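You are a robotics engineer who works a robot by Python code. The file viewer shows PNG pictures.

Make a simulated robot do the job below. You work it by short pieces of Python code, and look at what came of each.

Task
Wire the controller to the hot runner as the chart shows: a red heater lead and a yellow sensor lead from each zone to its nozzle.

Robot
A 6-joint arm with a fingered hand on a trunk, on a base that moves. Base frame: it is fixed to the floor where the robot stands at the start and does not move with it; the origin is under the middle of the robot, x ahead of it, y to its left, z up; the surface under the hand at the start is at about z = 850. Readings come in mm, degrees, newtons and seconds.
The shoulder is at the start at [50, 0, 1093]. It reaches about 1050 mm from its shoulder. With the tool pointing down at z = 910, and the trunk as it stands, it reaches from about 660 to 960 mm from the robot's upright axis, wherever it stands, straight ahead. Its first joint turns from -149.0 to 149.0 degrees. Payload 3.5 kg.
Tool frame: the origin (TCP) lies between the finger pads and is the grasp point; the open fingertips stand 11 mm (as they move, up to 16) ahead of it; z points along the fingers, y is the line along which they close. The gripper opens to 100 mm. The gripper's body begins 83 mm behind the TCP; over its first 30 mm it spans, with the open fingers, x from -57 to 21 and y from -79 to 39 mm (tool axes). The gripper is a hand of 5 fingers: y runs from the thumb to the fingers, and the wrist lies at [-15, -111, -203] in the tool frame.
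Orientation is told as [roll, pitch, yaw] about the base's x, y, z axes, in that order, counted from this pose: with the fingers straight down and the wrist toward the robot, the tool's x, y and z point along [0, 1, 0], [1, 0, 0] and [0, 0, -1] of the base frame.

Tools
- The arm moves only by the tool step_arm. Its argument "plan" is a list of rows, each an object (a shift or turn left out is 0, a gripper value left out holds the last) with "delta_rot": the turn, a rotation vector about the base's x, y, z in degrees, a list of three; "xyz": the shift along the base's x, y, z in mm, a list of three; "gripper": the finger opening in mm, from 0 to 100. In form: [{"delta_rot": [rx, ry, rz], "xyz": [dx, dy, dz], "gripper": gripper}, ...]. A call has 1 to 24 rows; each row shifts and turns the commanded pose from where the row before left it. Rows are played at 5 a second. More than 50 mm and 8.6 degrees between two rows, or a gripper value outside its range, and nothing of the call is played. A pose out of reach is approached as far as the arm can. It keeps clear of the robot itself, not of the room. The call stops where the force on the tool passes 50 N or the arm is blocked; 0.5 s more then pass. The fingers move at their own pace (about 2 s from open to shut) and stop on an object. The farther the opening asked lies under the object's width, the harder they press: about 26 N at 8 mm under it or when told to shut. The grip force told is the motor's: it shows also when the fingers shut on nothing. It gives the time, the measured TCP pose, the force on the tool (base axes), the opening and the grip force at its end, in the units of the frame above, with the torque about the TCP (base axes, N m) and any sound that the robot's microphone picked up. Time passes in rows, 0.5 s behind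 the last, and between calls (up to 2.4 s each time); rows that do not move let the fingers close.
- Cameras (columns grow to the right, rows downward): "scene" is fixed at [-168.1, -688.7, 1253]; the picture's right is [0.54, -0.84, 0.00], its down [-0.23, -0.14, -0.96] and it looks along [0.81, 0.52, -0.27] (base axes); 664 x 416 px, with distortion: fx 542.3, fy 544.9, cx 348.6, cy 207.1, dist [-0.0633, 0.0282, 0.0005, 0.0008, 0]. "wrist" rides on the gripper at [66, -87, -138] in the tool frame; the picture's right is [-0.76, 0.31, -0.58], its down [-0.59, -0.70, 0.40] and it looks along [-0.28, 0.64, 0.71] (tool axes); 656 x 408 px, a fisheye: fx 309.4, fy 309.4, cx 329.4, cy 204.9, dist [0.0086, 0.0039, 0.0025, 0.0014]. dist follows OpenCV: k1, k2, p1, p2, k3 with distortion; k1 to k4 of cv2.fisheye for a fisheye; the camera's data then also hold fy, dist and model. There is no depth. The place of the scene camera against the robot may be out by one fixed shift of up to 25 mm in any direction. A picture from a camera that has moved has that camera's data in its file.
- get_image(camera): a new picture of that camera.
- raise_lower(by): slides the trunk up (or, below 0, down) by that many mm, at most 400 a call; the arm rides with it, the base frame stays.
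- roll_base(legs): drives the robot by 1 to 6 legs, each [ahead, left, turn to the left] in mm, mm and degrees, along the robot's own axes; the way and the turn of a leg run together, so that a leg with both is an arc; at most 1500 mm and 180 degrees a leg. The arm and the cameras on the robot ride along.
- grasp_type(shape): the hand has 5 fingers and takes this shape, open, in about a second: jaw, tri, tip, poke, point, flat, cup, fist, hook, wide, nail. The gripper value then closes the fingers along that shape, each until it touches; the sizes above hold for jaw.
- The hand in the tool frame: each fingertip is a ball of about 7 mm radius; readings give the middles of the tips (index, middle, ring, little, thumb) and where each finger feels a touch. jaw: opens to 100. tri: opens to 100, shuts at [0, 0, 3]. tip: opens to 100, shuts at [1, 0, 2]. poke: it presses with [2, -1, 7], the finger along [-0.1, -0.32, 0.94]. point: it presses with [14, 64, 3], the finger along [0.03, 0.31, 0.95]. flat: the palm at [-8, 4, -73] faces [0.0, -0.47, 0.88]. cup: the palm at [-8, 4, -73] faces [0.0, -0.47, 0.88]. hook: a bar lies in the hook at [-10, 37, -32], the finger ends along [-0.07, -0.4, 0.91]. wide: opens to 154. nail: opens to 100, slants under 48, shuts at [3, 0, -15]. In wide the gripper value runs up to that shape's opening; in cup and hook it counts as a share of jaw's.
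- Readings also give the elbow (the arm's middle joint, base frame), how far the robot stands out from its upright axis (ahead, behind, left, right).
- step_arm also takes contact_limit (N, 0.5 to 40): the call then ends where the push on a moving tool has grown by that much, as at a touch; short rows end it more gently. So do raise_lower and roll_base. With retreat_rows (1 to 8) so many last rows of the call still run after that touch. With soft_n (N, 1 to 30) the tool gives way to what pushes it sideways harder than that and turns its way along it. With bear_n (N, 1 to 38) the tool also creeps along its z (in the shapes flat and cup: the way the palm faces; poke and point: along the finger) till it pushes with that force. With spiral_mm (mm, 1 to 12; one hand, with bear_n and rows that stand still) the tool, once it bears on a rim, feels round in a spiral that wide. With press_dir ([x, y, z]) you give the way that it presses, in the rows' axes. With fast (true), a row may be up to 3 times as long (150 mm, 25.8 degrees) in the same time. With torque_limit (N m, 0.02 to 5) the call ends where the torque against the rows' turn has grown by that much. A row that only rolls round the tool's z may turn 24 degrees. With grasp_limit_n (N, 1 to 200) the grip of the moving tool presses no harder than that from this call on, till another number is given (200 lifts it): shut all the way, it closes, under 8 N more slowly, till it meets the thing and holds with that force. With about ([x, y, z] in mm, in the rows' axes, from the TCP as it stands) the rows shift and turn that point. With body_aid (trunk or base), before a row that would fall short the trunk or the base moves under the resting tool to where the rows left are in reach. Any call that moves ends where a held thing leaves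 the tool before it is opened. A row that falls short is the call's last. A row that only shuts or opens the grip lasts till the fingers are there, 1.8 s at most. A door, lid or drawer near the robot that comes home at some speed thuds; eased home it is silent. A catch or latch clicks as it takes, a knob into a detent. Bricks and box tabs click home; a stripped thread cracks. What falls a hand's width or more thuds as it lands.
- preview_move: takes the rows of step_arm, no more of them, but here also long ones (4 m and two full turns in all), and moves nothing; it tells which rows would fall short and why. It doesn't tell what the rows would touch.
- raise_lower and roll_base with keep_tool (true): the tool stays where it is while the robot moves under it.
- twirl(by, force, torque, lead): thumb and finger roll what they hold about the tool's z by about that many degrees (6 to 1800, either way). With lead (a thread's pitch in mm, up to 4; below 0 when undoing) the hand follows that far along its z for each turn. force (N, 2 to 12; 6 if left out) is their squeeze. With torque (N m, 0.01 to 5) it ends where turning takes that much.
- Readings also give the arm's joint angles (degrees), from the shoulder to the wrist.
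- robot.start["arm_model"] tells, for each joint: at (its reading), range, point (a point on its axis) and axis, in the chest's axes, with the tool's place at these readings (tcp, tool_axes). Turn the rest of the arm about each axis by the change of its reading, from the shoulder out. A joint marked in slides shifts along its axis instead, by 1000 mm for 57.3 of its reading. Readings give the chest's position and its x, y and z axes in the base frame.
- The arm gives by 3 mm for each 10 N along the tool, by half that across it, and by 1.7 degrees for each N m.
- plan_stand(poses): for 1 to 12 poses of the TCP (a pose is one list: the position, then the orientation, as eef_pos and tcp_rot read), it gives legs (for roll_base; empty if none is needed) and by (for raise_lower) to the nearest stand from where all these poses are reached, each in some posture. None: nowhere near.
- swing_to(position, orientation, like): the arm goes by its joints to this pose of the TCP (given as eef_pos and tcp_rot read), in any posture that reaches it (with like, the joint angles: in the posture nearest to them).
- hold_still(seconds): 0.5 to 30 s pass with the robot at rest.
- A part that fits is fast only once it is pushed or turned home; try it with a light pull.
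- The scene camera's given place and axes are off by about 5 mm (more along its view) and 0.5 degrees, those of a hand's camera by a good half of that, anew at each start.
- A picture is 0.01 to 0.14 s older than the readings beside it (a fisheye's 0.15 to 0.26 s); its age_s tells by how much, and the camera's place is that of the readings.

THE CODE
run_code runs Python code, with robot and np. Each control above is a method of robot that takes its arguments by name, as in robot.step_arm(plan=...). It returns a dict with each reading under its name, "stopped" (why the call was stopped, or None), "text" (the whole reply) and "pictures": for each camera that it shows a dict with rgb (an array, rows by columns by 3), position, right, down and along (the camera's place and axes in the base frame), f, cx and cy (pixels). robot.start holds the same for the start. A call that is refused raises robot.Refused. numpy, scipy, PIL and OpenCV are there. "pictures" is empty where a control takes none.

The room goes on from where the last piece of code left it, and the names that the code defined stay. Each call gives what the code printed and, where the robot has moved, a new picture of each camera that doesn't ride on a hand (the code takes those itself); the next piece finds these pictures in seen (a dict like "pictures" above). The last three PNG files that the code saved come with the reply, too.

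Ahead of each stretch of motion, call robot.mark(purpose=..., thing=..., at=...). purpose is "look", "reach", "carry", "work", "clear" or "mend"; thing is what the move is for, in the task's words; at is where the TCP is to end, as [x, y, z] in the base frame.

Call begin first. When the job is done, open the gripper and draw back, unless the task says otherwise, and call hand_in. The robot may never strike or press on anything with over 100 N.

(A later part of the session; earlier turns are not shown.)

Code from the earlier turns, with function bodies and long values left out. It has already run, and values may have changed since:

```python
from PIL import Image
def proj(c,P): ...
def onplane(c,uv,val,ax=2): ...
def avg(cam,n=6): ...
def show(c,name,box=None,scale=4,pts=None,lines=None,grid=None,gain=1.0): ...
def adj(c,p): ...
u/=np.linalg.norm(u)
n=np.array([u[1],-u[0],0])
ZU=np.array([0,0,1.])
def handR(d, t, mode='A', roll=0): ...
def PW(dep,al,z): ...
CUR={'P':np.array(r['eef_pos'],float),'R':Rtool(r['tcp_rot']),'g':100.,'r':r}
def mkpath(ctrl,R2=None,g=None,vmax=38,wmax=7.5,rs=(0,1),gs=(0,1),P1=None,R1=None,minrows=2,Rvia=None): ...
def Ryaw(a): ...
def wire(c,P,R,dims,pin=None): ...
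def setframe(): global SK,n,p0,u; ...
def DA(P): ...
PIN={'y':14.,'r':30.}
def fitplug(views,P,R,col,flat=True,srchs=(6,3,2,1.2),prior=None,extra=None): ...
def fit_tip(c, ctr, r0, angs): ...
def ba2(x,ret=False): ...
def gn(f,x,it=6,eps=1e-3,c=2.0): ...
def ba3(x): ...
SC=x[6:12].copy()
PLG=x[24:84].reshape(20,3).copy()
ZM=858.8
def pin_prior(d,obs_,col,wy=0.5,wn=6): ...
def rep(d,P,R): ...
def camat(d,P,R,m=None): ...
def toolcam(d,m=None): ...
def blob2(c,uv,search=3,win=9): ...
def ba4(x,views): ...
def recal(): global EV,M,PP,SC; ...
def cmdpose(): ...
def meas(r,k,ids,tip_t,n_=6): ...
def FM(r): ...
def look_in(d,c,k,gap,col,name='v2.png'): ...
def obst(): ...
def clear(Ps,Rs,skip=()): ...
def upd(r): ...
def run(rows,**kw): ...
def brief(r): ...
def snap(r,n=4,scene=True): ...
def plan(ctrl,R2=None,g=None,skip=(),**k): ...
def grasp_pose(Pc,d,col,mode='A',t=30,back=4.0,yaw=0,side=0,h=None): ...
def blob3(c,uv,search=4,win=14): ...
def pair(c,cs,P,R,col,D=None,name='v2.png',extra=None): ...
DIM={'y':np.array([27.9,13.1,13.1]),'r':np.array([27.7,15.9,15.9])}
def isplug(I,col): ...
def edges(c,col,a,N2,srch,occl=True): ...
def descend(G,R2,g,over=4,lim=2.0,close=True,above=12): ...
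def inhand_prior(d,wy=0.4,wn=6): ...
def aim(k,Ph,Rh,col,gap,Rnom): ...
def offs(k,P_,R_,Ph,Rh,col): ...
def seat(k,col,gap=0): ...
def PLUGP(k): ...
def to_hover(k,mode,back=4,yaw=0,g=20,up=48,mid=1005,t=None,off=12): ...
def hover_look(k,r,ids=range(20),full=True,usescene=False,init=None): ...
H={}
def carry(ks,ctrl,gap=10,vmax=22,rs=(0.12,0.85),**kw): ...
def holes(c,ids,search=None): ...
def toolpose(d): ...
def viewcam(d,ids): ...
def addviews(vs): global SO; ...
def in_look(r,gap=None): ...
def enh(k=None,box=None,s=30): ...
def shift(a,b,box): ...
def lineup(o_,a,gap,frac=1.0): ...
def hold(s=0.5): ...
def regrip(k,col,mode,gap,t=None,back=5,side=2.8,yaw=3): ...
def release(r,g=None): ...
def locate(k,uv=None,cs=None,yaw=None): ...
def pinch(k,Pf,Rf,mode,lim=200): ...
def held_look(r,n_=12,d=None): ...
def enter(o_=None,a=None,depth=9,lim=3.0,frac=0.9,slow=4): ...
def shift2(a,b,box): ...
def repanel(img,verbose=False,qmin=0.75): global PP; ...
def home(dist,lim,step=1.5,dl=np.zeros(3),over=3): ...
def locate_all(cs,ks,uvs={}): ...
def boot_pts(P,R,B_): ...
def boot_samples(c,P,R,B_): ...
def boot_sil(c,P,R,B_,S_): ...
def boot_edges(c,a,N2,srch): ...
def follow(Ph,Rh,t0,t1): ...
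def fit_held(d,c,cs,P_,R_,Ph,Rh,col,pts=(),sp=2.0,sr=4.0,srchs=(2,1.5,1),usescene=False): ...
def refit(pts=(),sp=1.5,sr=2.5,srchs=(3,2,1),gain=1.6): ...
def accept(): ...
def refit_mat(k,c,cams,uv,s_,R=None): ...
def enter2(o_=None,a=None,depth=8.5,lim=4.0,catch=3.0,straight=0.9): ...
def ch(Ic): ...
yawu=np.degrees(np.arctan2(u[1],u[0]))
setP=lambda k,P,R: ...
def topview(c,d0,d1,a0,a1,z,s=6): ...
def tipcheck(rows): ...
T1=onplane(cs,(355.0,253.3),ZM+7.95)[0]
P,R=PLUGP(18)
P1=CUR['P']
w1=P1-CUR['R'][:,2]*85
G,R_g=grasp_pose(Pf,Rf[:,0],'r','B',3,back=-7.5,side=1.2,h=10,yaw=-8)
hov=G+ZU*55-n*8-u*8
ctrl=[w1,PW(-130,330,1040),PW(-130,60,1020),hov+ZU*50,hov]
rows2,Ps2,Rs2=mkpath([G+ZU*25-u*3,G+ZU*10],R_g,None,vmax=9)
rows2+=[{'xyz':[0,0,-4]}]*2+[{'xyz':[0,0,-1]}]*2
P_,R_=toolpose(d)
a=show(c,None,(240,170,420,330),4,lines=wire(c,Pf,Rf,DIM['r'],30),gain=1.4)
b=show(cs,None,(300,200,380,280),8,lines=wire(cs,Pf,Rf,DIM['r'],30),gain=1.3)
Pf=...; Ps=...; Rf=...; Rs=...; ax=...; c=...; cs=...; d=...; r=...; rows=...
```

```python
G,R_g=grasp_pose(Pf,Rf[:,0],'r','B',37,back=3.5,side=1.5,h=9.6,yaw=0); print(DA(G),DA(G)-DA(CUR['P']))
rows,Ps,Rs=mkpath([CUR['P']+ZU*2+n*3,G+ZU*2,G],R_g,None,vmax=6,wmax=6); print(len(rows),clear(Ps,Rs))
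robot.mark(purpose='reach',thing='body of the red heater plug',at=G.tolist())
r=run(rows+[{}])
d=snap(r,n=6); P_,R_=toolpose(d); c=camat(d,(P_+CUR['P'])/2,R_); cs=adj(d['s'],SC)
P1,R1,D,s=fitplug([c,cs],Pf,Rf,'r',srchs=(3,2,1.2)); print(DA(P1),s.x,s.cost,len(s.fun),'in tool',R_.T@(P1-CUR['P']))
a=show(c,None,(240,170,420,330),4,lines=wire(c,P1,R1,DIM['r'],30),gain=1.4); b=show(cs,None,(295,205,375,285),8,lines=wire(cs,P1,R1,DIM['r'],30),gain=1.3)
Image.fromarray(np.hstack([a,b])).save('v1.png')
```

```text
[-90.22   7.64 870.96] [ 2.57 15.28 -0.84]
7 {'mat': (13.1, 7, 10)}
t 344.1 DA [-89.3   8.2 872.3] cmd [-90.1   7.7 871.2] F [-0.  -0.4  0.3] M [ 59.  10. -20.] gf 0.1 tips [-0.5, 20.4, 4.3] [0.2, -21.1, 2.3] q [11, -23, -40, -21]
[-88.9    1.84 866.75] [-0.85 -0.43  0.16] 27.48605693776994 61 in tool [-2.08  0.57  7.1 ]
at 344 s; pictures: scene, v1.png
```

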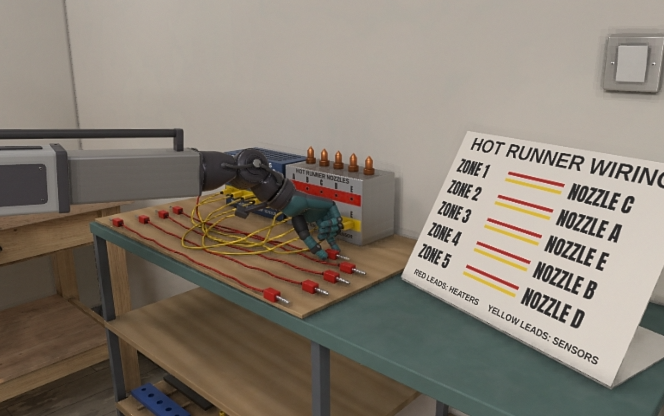

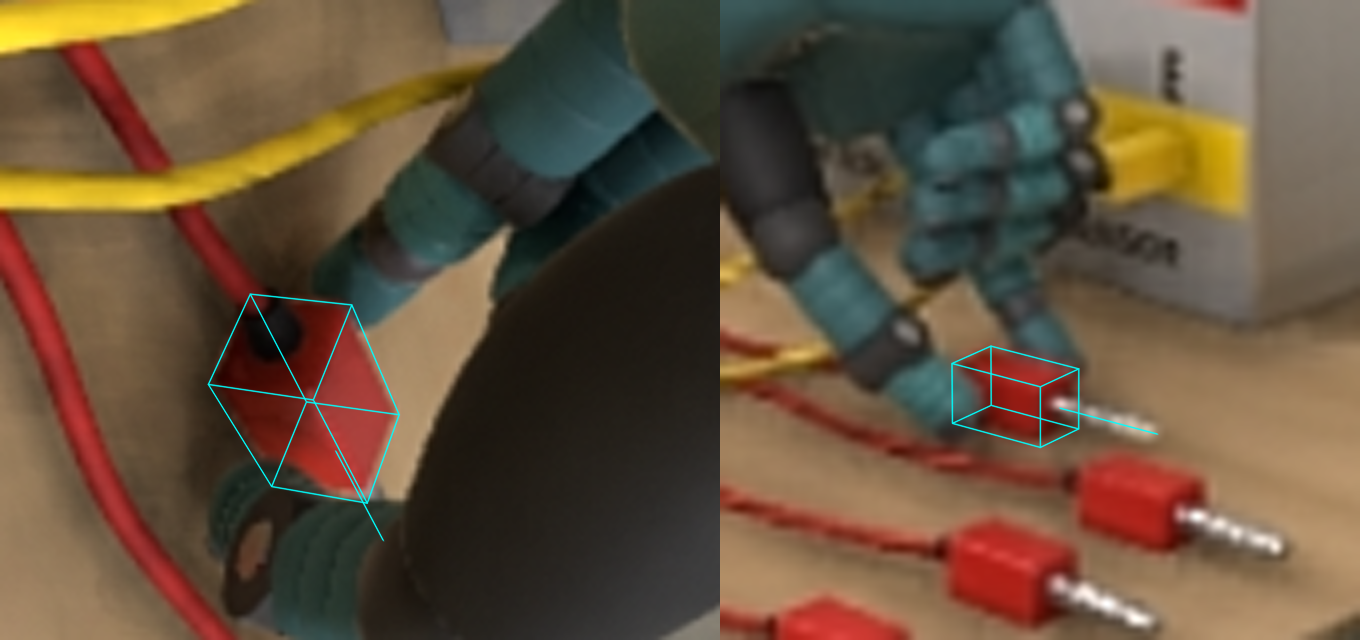

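```python
r=run([{'xyz':[0,0,-1.2]}])
d=pinch(18,P1,R1,'B'); H['k']=7; print(H['Ph'],H['t'])
tgt,RI=aim(7,H['Ph'],H['Rh'],'r',8,handR(n,H['t'],'B'))
rows=plan([CUR['P']+ZU*22-n*30-u*8,PW(-170,0,905),PW(-235,35,915)],handR(Ryaw(10)@-u,H['t'],'B'),vmax=20,wmax=6,rs=(0.3,1))
if d['tips'][0,1]-d['tips'][4,1]<27:
    robot.mark(purpose='carry',thing='red heater plug to nozzle C',at=tgt.tolist())
    r=run(rows+[{}]); held_look(r,20); refit()
```

```text
t 344.6 DA [-88.8   7.5 871.7] cmd [-90.1   7.7 870.2] F [ 0.3 -0.4  1.6] M [-13.  18. -20.] gf 0.1 tips [-0.5, 20.4, 4.3] [0.2, -21.1, 2.3] q [11, -23, -40, -21]
  >> touch: [-, -, -, -, [3.5, -23.0, 11.7]]
t 346.9 DA [-89.5   8.8 871.7] cmd [-90.4   7.6 869.9] F [-1.3  0.1  2.2] M [ -5.  30. -30.] gf 26.2 tips [-0.6, 19.2, 4.4] [-1.4, -7.7, 4.0] q [11, -23, -40, -21]
  >> touch: [[-0.4, 13.4, 4.6], -, -, -, [0.3, -4.3, 6.0]]
[-2.45  6.05  7.5 ] 36.99996080364903
10 rows; every row is in reach {'mat': (12.1, 0, 10)}
t 349.5 DA [-234.6   34.7  914.6] cmd [-234.7   34.8  914.8] F [0.2 0.1 0.3] M [-31.   5. -20.] gf 11.5 tips [0.4, 17.2, 3.5] [-1.4, -7.7, 4.0] q [2, -16, -41, -30]
  >> touch: [[0.2, 13.0, 4.7], -, -, -, [-1.6, -2.9, 4.2]]
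holes [(7, [-0.0, 0.1]), (8, [0.0, 0.0]), (9, [0.0, -0.0])] true-cmd [ 0.31  0.74 -0.26]
plug in tool [-1.87  5.26  6.49] pitch up 2.7 yaw vs n -78.6 roll -0.5
  cost 25.7 edges 19 27 ptres [] step [ 0.   0.4  0.4 -2.9  0.3 -1.4]
tip-hole [-219.65 -131.76  -46.05] axis yaw/pitch [-56.1    2.75]
  scene tip [286.34 250.52] wrist tip [341.47 297.39]
at 350 s; pictures: scene, v2.png
```

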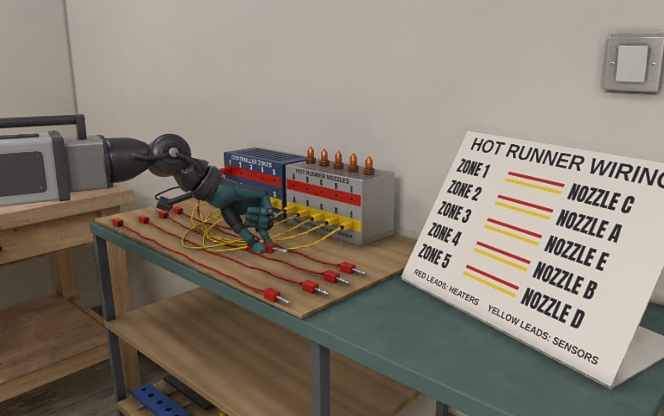

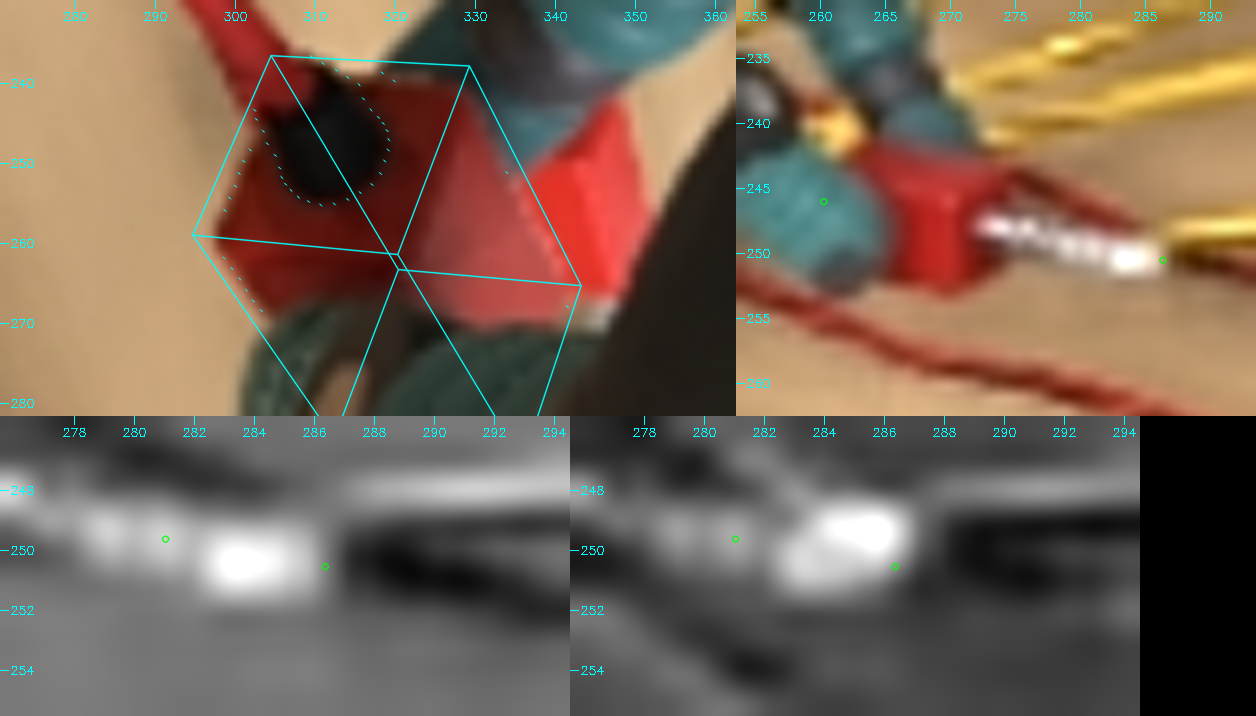

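```python
refit([('s','tip',(286.4,250.5),.4)]); accept()
tgt,RI=aim(7,H['Ph'],H['Rh'],'r',7,handR(n,H['t'],'B'))
rows=plan([PW(-262,100,925),PW(-200,125,955),tgt-n*45,tgt],RI,None,vmax=20,wmax=7,rs=(0,0.7))
tc=tipcheck(rows); print(tc[::2].tolist(),tc[:,0].max())
Image.fromarray(show(H['c'],None,(0,0,656,408),2,gain=1.2)).save('v1.png')
Image.fromarray(show(H['cs'],None,(150,160,390,300),5,gain=1.2)).save('v2.png')
```

```text
plug in tool [-1.86  5.28  6.49] pitch up 2.8 yaw vs n -78.5 roll -0.5
  cost 25.8 edges 19 27 ptres [[-0.0, 0.0]] step [ 0.1  0.4  0.4 -2.9  0.3 -1.3]
tip-hole [-219.55 -131.72  -46.05] axis yaw/pitch [-56.08   2.75]
  scene tip [286.37 250.5 ] wrist tip [341.52 297.25]
17 rows; every row is in reach {}
[[-219.0, -6.0, 914.0], [-212.0, 26.0, 920.0], [-191.0, 56.0, 930.0], [-162.0, 79.0, 939.0], [-131.0, 96.0, 945.0], [-101.0, 111.0, 950.0], [-71.0, 121.0, 954.0], [-34.0, 121.0, 958.0], [-7.0, 120.0, 959.0]] -7.0
at 350 s; pictures: scene, v1.png, v2.png
```

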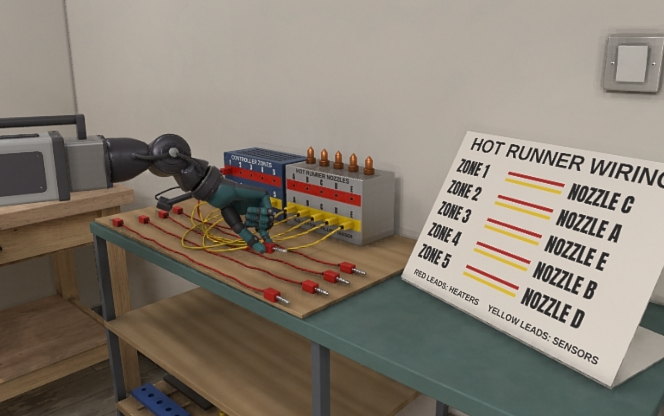

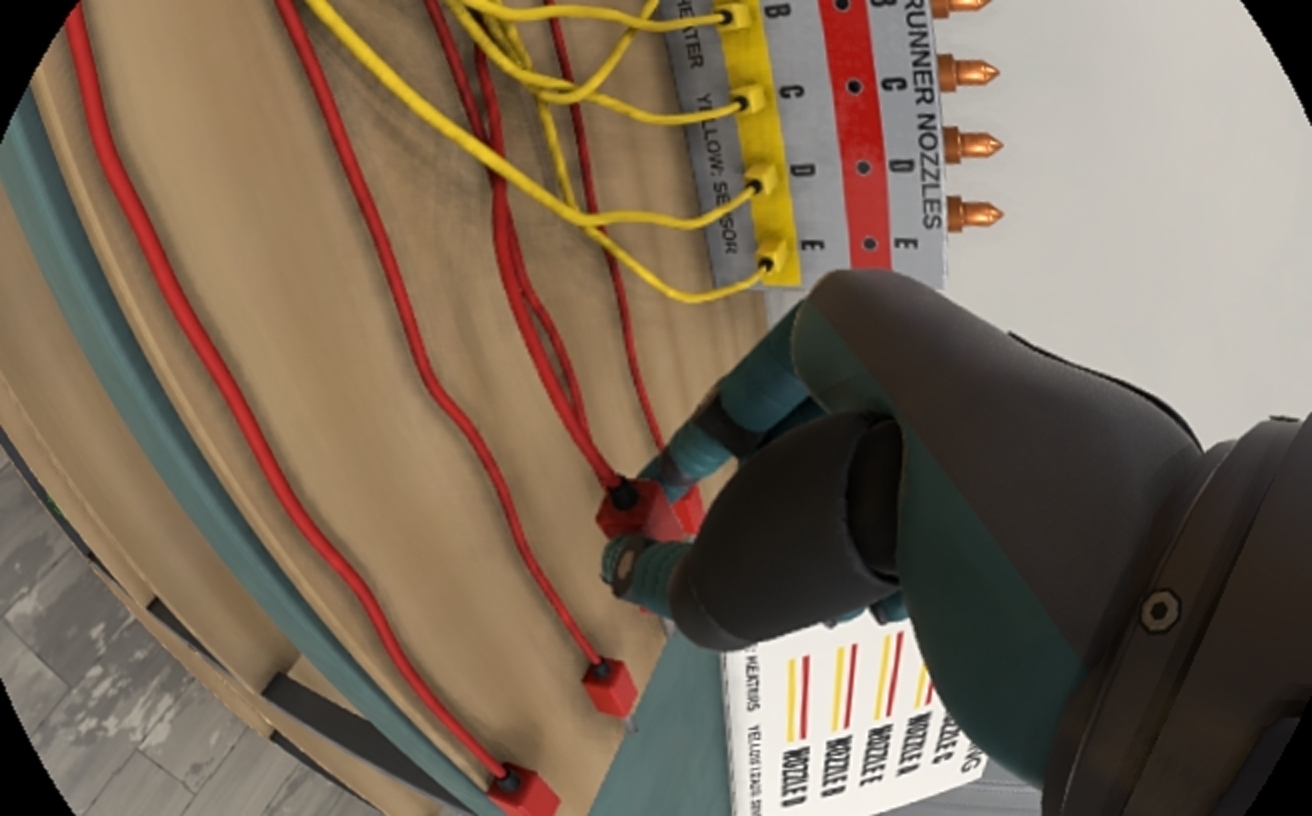

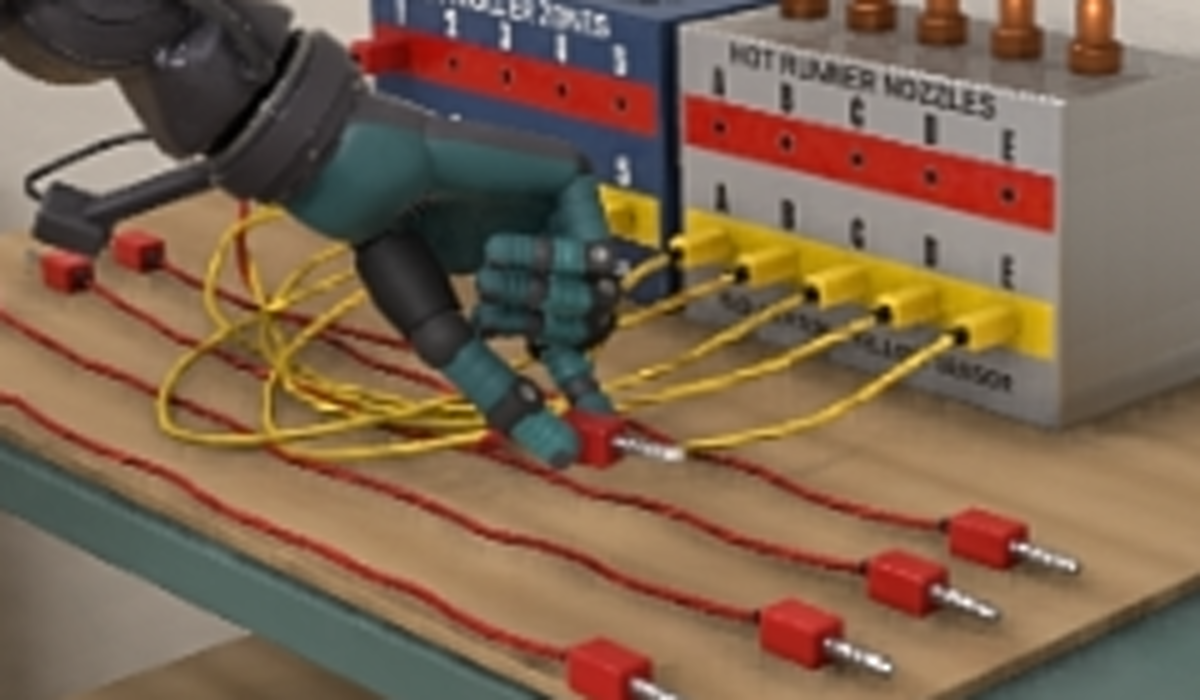

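```python
r=run(rows+[{}]); held_look(r,24); refit()
```

```text
t 353.4 DA [-57.4 116.2 964.6] cmd [-55.9 114.9 962.9] F [-1.  -0.3  0. ] M [20.  3. 30.] gf 11.0 tips [0.5, 19.3, 4.8] [2.1, -6.5, 3.8] q [15, 46, -78, -123]
  >> touch: [[-0.4, 13.6, 4.1], -, -, -, [1.2, -2.0, 3.9]]
holes [(2, [-0.0, 0.1]), (3, [-0.0, -0.2]), (8, [0.1, 0.2])] true-cmd [-1.    1.59 -0.13]
plug in tool [-0.55  6.52  6.22] pitch up 0.6 yaw vs n -8.4 roll -0.2
  cost 17.2 edges 25 25 ptres [] step [-0.1 -0.   1.   0.2 -0.6 -0. ]
tip-hole [-9.33 -3.51 -0.24] axis yaw/pitch [-8.42  0.59]
  scene tip [318.84 192.71] wrist tip [338.64 302.46]
at 353 s; pictures: scene, v2.png
```

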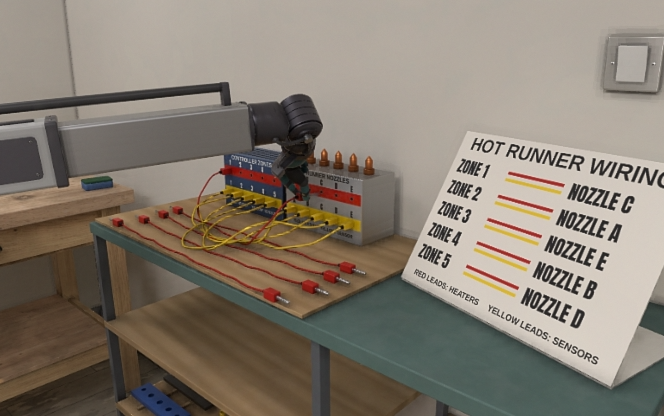

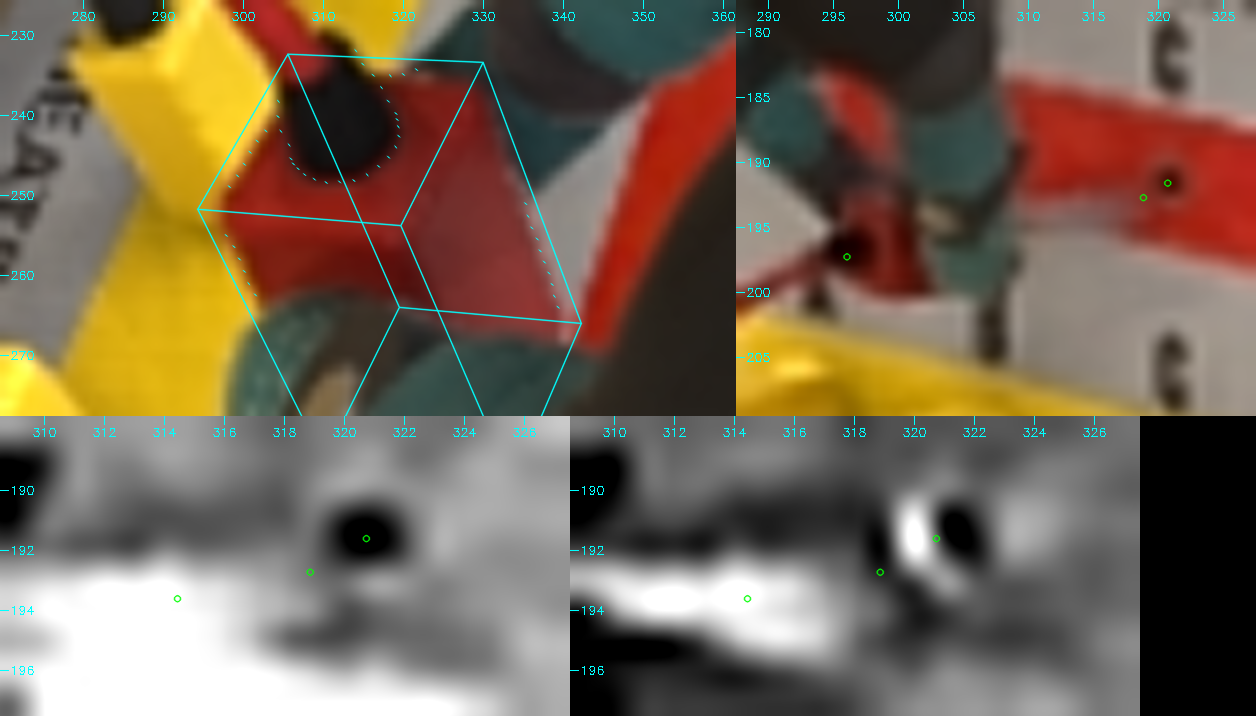

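```python
def tipview(nn=32,w=14,h=7):
    cs=adj(avg('scene',nn),SC); I=cs['rgb'].astype(float); col=H['col']; P=H['P']+H['R']@H['Ph1']; R=H['R']@H['Rh1']; T=P+R[:,0]*(DIM[col][0]/2+PIN[col])
    q=proj(cs,T)[0].round().astype(int); box=(q[0]-w,q[1]-h,q[0]+8,q[1]+h); pts=proj(cs,[T,T-R[:,0]*15,T-R[:,0]*28,SK[H['k']]])
    def ch(Ic,lo=None,hi=None):
        w_=Ic[q[1]-3:q[1]+4,q[0]-6:q[0]+5]; lo=np.percentile(w_,1) if lo is None else lo; hi=np.percentile(w_,99) if hi is None else hi
        return show(dict(cs,rgb=np.repeat(((Ic-lo)/(hi-lo)*215+20)[...,None],3,2)),None,box,28,grid=2,pts=pts)
    a=show(cs,None,box,28,grid=2,gain=1.5)
    Image.fromarray(np.vstack([np.hstack([a,ch(I[...,0])]),np.hstack([ch(I[...,1]),ch(I@[.299,.587,.114])])])).save('v1.png')
    print(proj(cs,[SK[H['k']],SK[H['k']]-n*10,SK[H['k']]+u*10,SK[H['k']]+ZU*10]).tolist())
tipview()
```

```text
[[320.7118833610226, 191.5867908480118], [317.5000055460072, 192.38590409951956], [317.5307379440181, 190.83473952365577], [320.68103938971683, 187.1733596512149]]
at 353 s; pictures: v1.png
```

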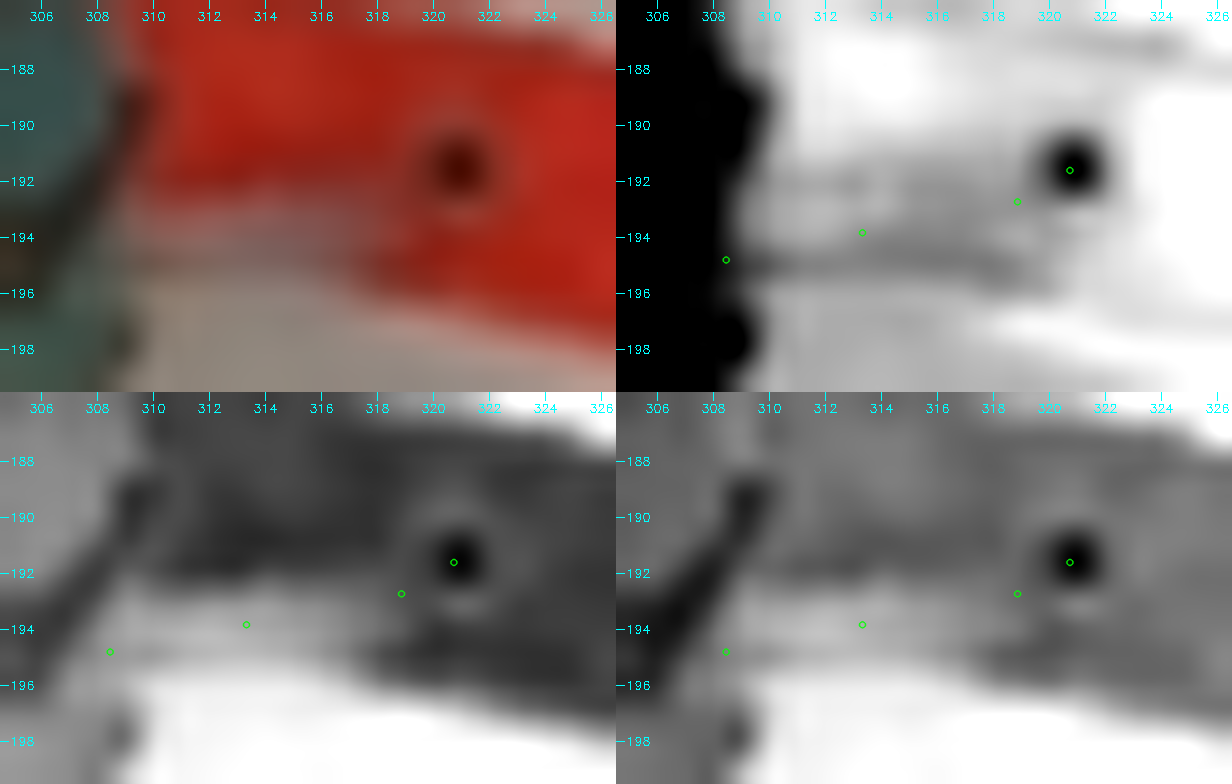

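```python
refit([('s','tip',(319.1,193.4),.3),('s',-16.5,(296.2,196.7),.4)])
```

```text
plug in tool [-0.55  6.59  6.31] pitch up 0.1 yaw vs n -8.3 roll 0.2
  cost 20.6 edges 25 26 ptres [[-0.3, -0.5], [-0.2, 0.5]] step [-0.   0.   0.9  0.7 -0.3  0.1]
tip-hole [-9.27 -3.36 -0.68] axis yaw/pitch [-8.3   0.13]
  scene tip [318.81 192.88] wrist tip [338.15 302.22]
at 353 s; pictures: v2.png
```

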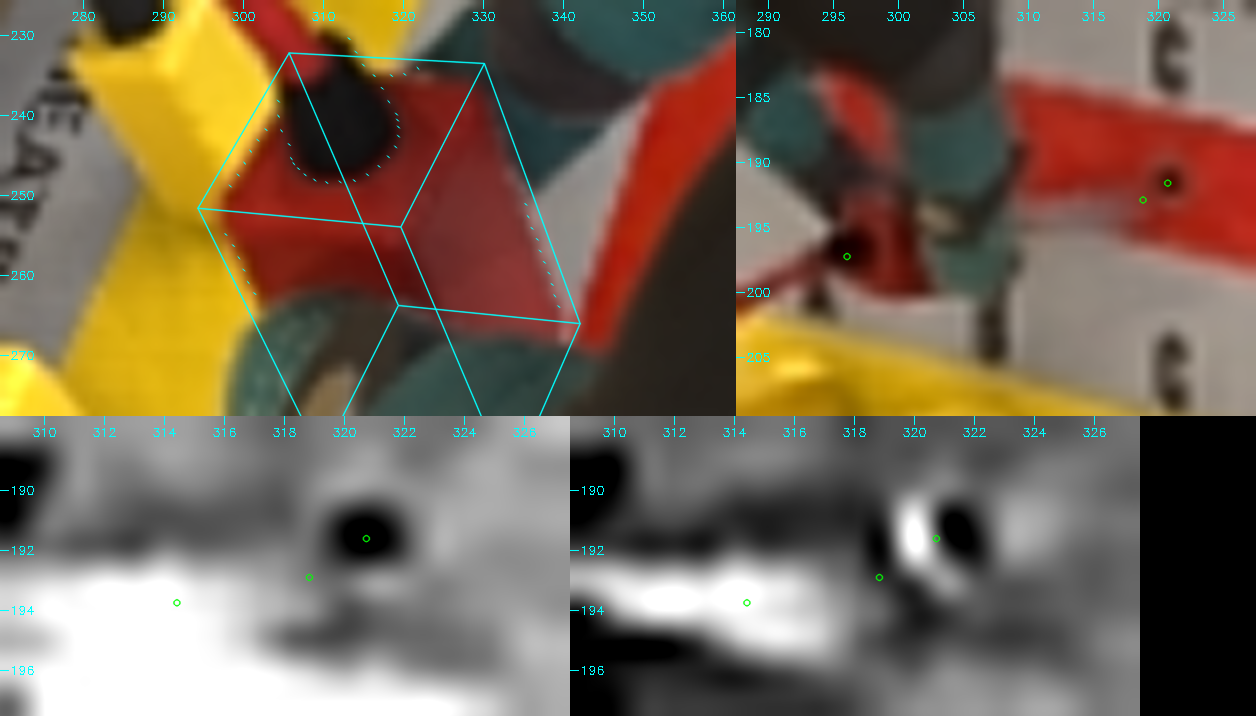

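```python
r=enter2([-8.7,-3.3,-1.6],depth=13); r=hold(); in_look(r)
```

```text
t 355.4 DA [-47.1 119.1 965.6] cmd [-46.6 118.3 964.6] F [-2.9  0.1 -0.6] M [-13. -43.   0.] gf 20.8 tips [-0.3, 16.9, 4.4] [-0.6, -7.6, 3.8] q [16, 46, -78, -123]
  >> touch: [[-0.4, 12.9, 3.9], -, -, -, [-0.3, -3.3, 3.8]]
  >> stopped in row 7: the force on the tool changed by as much as was asked; the commanded pose now lies on the ro
t 355.9 DA [-47.1 119.1 965.6] cmd [-46.7 118.  964.6] F [-2.  -0.4 -0.4] M [  2. -10.  30.] gf 11.6 tips [-0.8, 17.6, 4.5] [-0.6, -7.6, 3.8] q [16, 46, -78, -123]
  >> touch: [[0.5, 14.0, 4.4], -, -, -, [-0.5, -2.5, 3.8]]
holes 1 gap by hand 29.3 body off axis [5.19 1.6 ]
at 356 s; pictures: scene, v2.png
```

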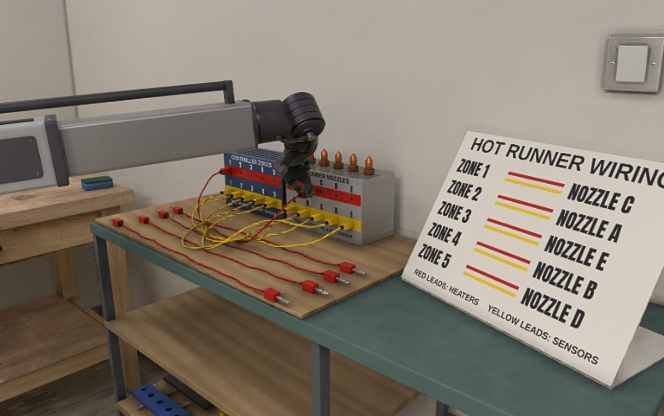

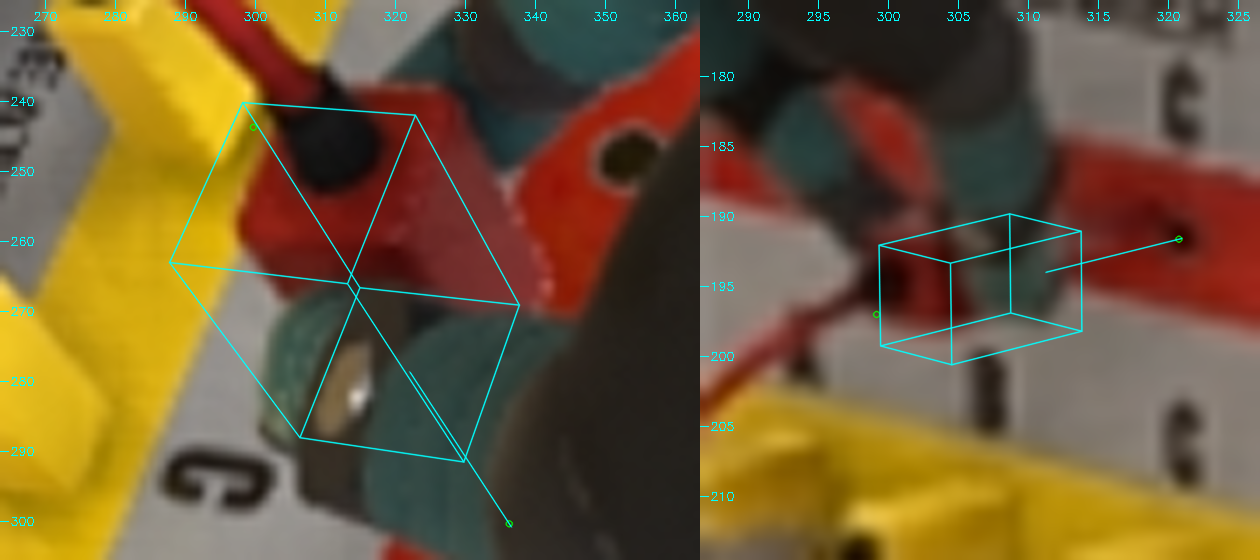

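```python
held_look(r,24); refit(sp=2,sr=5,srchs=(5,3,2,1)); tipview()
```

```text
holes [(2, [-0.0, 0.2]), (3, [-0.0, -0.1]), (8, [0.0, 0.0])] true-cmd [-0.91  0.6   0.77]
plug in tool [-2.    5.39  6.42] pitch up 3.6 yaw vs n -3.6 roll -2.8
  cost 19.6 edges 15 26 ptres [] step [-0.3  0.1 -0.5 -3.8 -2.6  1.6]
tip-hole [1.53 1.15 5.19] axis yaw/pitch [-3.63  3.56]
  scene tip [320.82 189.1 ] wrist tip [344.24 300.94]
[[320.7118833610226, 191.5867908480118], [317.5000055460072, 192.38590409951956], [317.5307379440181, 190.83473952365577], [320.68103938971683, 187.1733596512149]]
at 356 s; pictures: v2.png, v1.png
```

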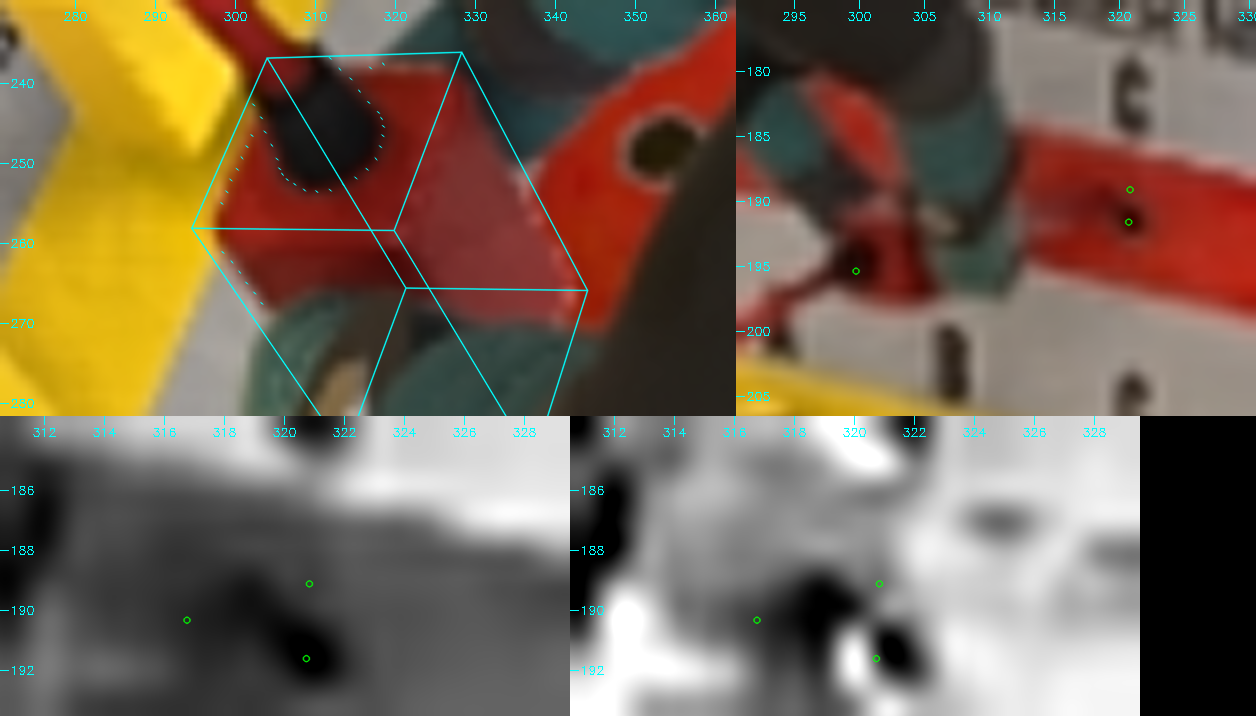

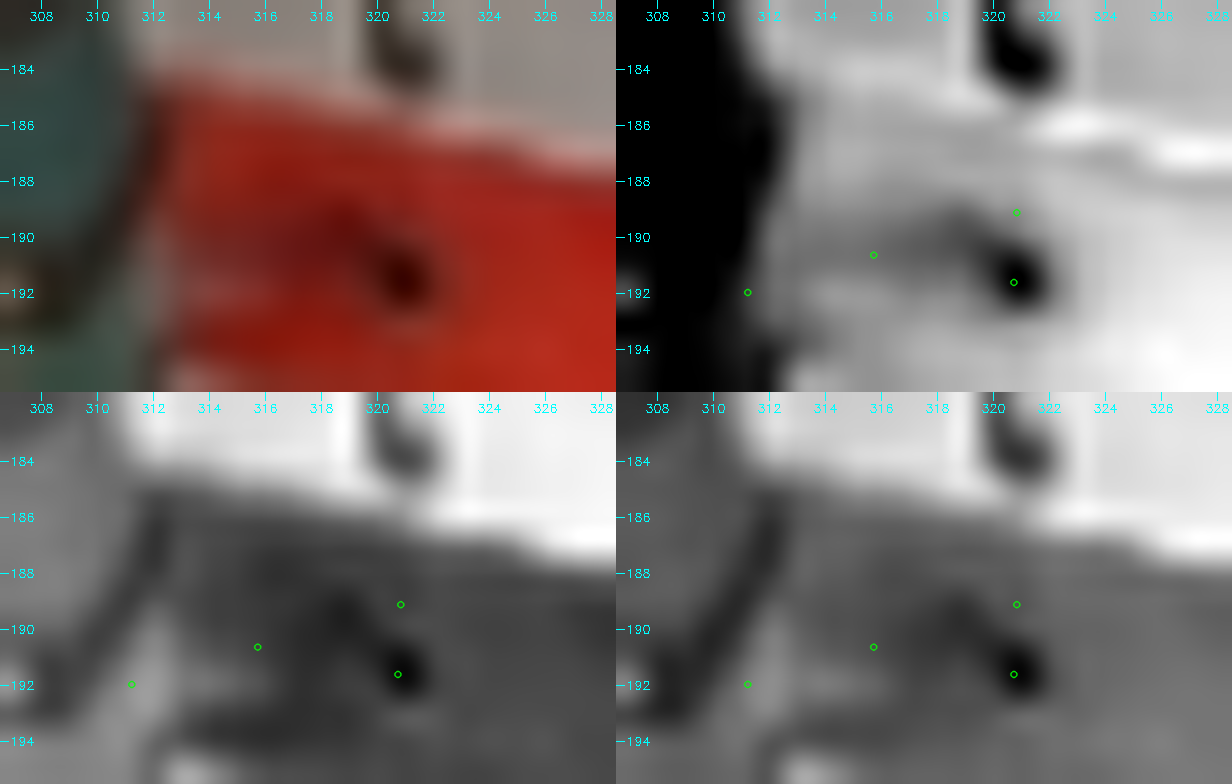

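```python
accept(); robot.mark(purpose='mend',thing='red heater plug into nozzle C',at=(CUR['P']+n*30).tolist())
rows=[{'xyz':(-n*1.3-u*1.2-ZU*0.8).tolist()},{'xyz':(-u*2.2-ZU*1.2).tolist()}]+[{'xyz':(n*1.1).tolist()}]*4+[{'xyz':(n*2.3-u*0.7).tolist()}]*3+[{'xyz':(n*2.3).tolist()}]
r=run(rows,contact_limit=4.5); r=hold(); in_look(r)
```

```text
t 358.4 DA [-36.7 113.6 963.9] cmd [-34.3 112.3 962.7] F [-2.  -1.1 -0.6] M [ 6. 21. 30.] gf 20.5 tips [1.3, 18.2, 4.0] [-0.6, -7.6, 3.8] q [16, 46, -78, -123]
  >> touch: [[1.0, 13.7, 3.7], -, -, -, [0.2, -2.2, 3.5]]
t 359.0 DA [-36.2 113.5 964.1] cmd [-34.2 112.4 962.5] F [-2.9  0.9 -0. ] M [-33.  15.   0.] gf 26.0 tips [1.0, 16.6, 3.1] [-0.6, -7.6, 3.8] q [16, 46, -78, -123]
  >> touch: [[0.9, 14.1, 4.2], -, -, -, [0.1, -2.5, 3.2]]
holes 1 gap by hand 17.4 body off axis [-1.49 -0.23]
at 359 s; pictures: scene, v2.png
```

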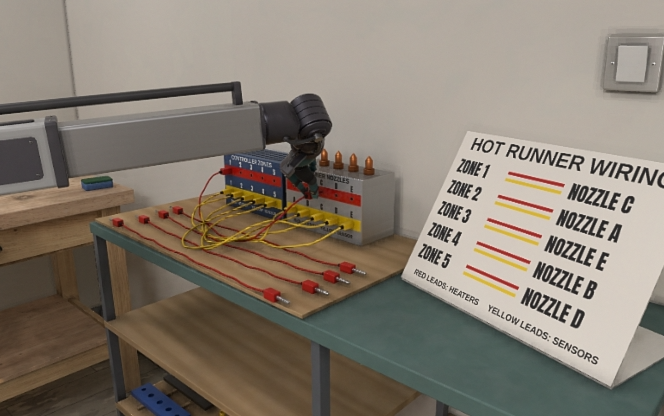

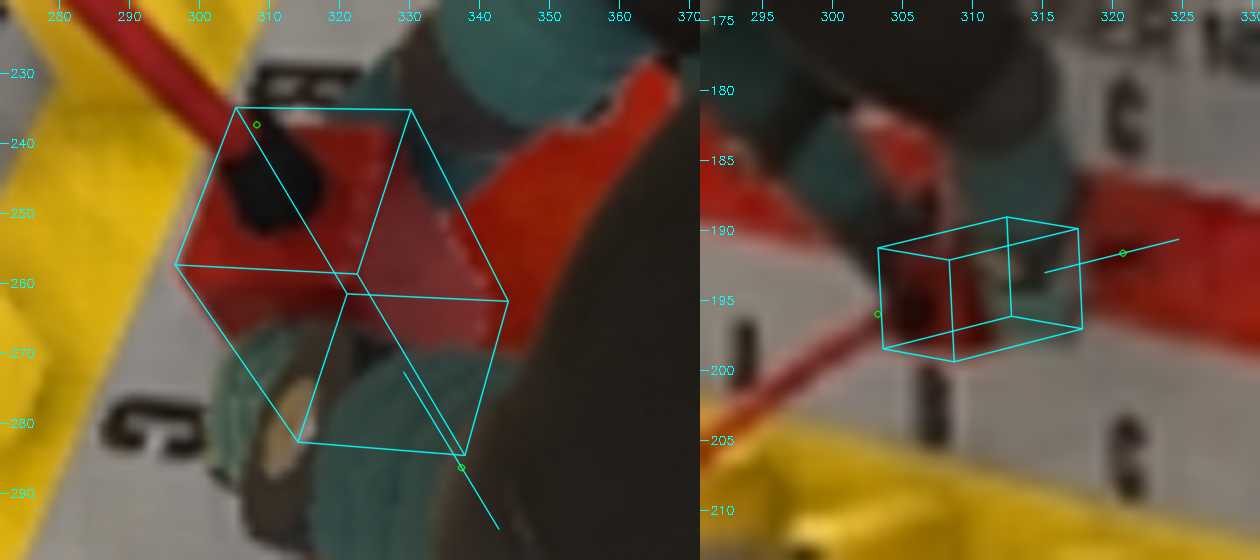

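```python
robot.mark(purpose='work',thing='red heater plug into nozzle C',at=(CUR['P']+n*18).tolist())
r=home(25,20,step=1.8,dl=u*1.2+ZU*0.5,over=4)
if 'snap' in r['text']:
    r=release(r); in_look(r,0)
else:
    r=hold(); in_look(r)
```

```text
t 362.3 DA [-14.9 114.6 964.1] cmd [ -9.1 113.7 962.5] F [-17.8   0.7  -0.1] M [-33.  75. 160.] gf 25.9 tips [1.0, 16.6, 3.1] [2.7, -7.0, 3.1] q [18, 46, -78, -122]
  >> touch: [[1.5, 13.1, 3.8], -, -, -, [2.9, -3.1, 4.1]]
  >> heard: snap
t 364.6 DA [-18.5 119.  962.3] cmd [-19.7 118.  963.4] F [-0.9  0.3  0.2] M [-15.  28.  20.] gf 0.1 tips [0.7, 22.3, 4.2] [-0.1, -22.2, 3.4] q [17, 46, -78, -122]
holes 1 gap by hand 0.7 body off axis [ 3.76 -0.39]
at 365 s; pictures: scene, v2.png
```

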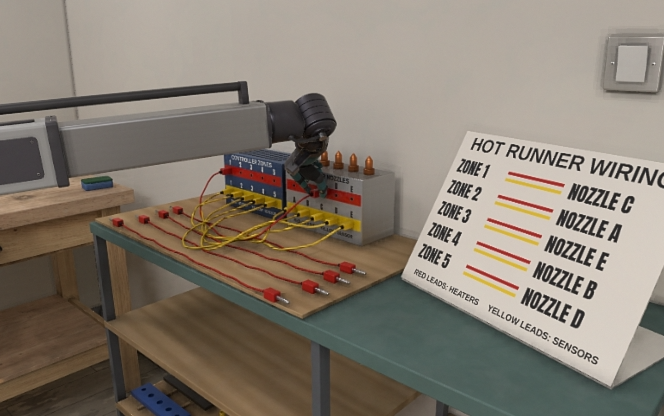

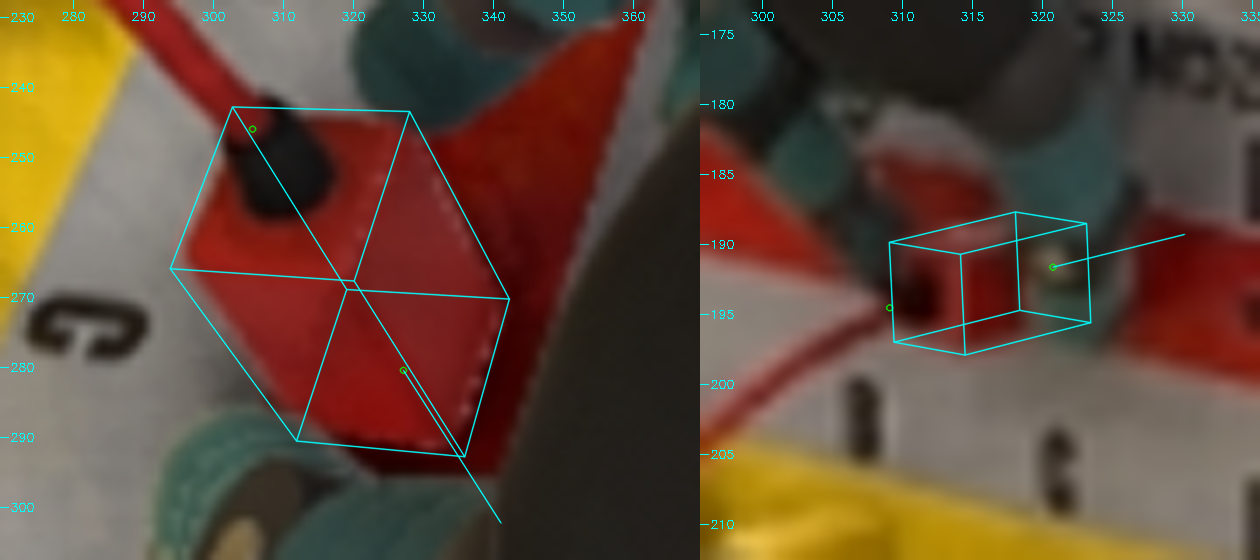

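```python
print(DA(PLUGP(6)[0]),PLG[6,2]-yawu)
rows,G=to_hover(6,'A',back=14,g=23,up=62,off=14,mid=1030)
robot.mark(purpose='reach',thing='left plug of the second red heater lead',at=(G+u*10).tolist())
r=run(rows+[{}]); d,c,cs,Pf,Rf=hover_look(6,r)
Image.fromarray(show(cs,None,(100,150,390,300),5,gain=1.2)).save('v2.png')
```

```text
[-130.49  511.55  866.75] -2.8822344981081045
17 rows; every row is in reach {'p7': (2.5, 0, 1)} hover [-145.26  496.67  933.57]
t 369.0 DA [-144.8  495.2  934.7] cmd [-145.1  496.5  933.1] F [0.2 0.  0.2] M [18. 13. 40.] gf 0.0 tips [0.1, 19.4, 3.0] [-0.1, -19.2, 3.5] q [8, 19, -48, 18]
plug [-132.46  512.13  866.75] moved [-1.84  0.91  1.72] cost 1.6 40
at 369 s; pictures: scene, v1.png, v2.png
```

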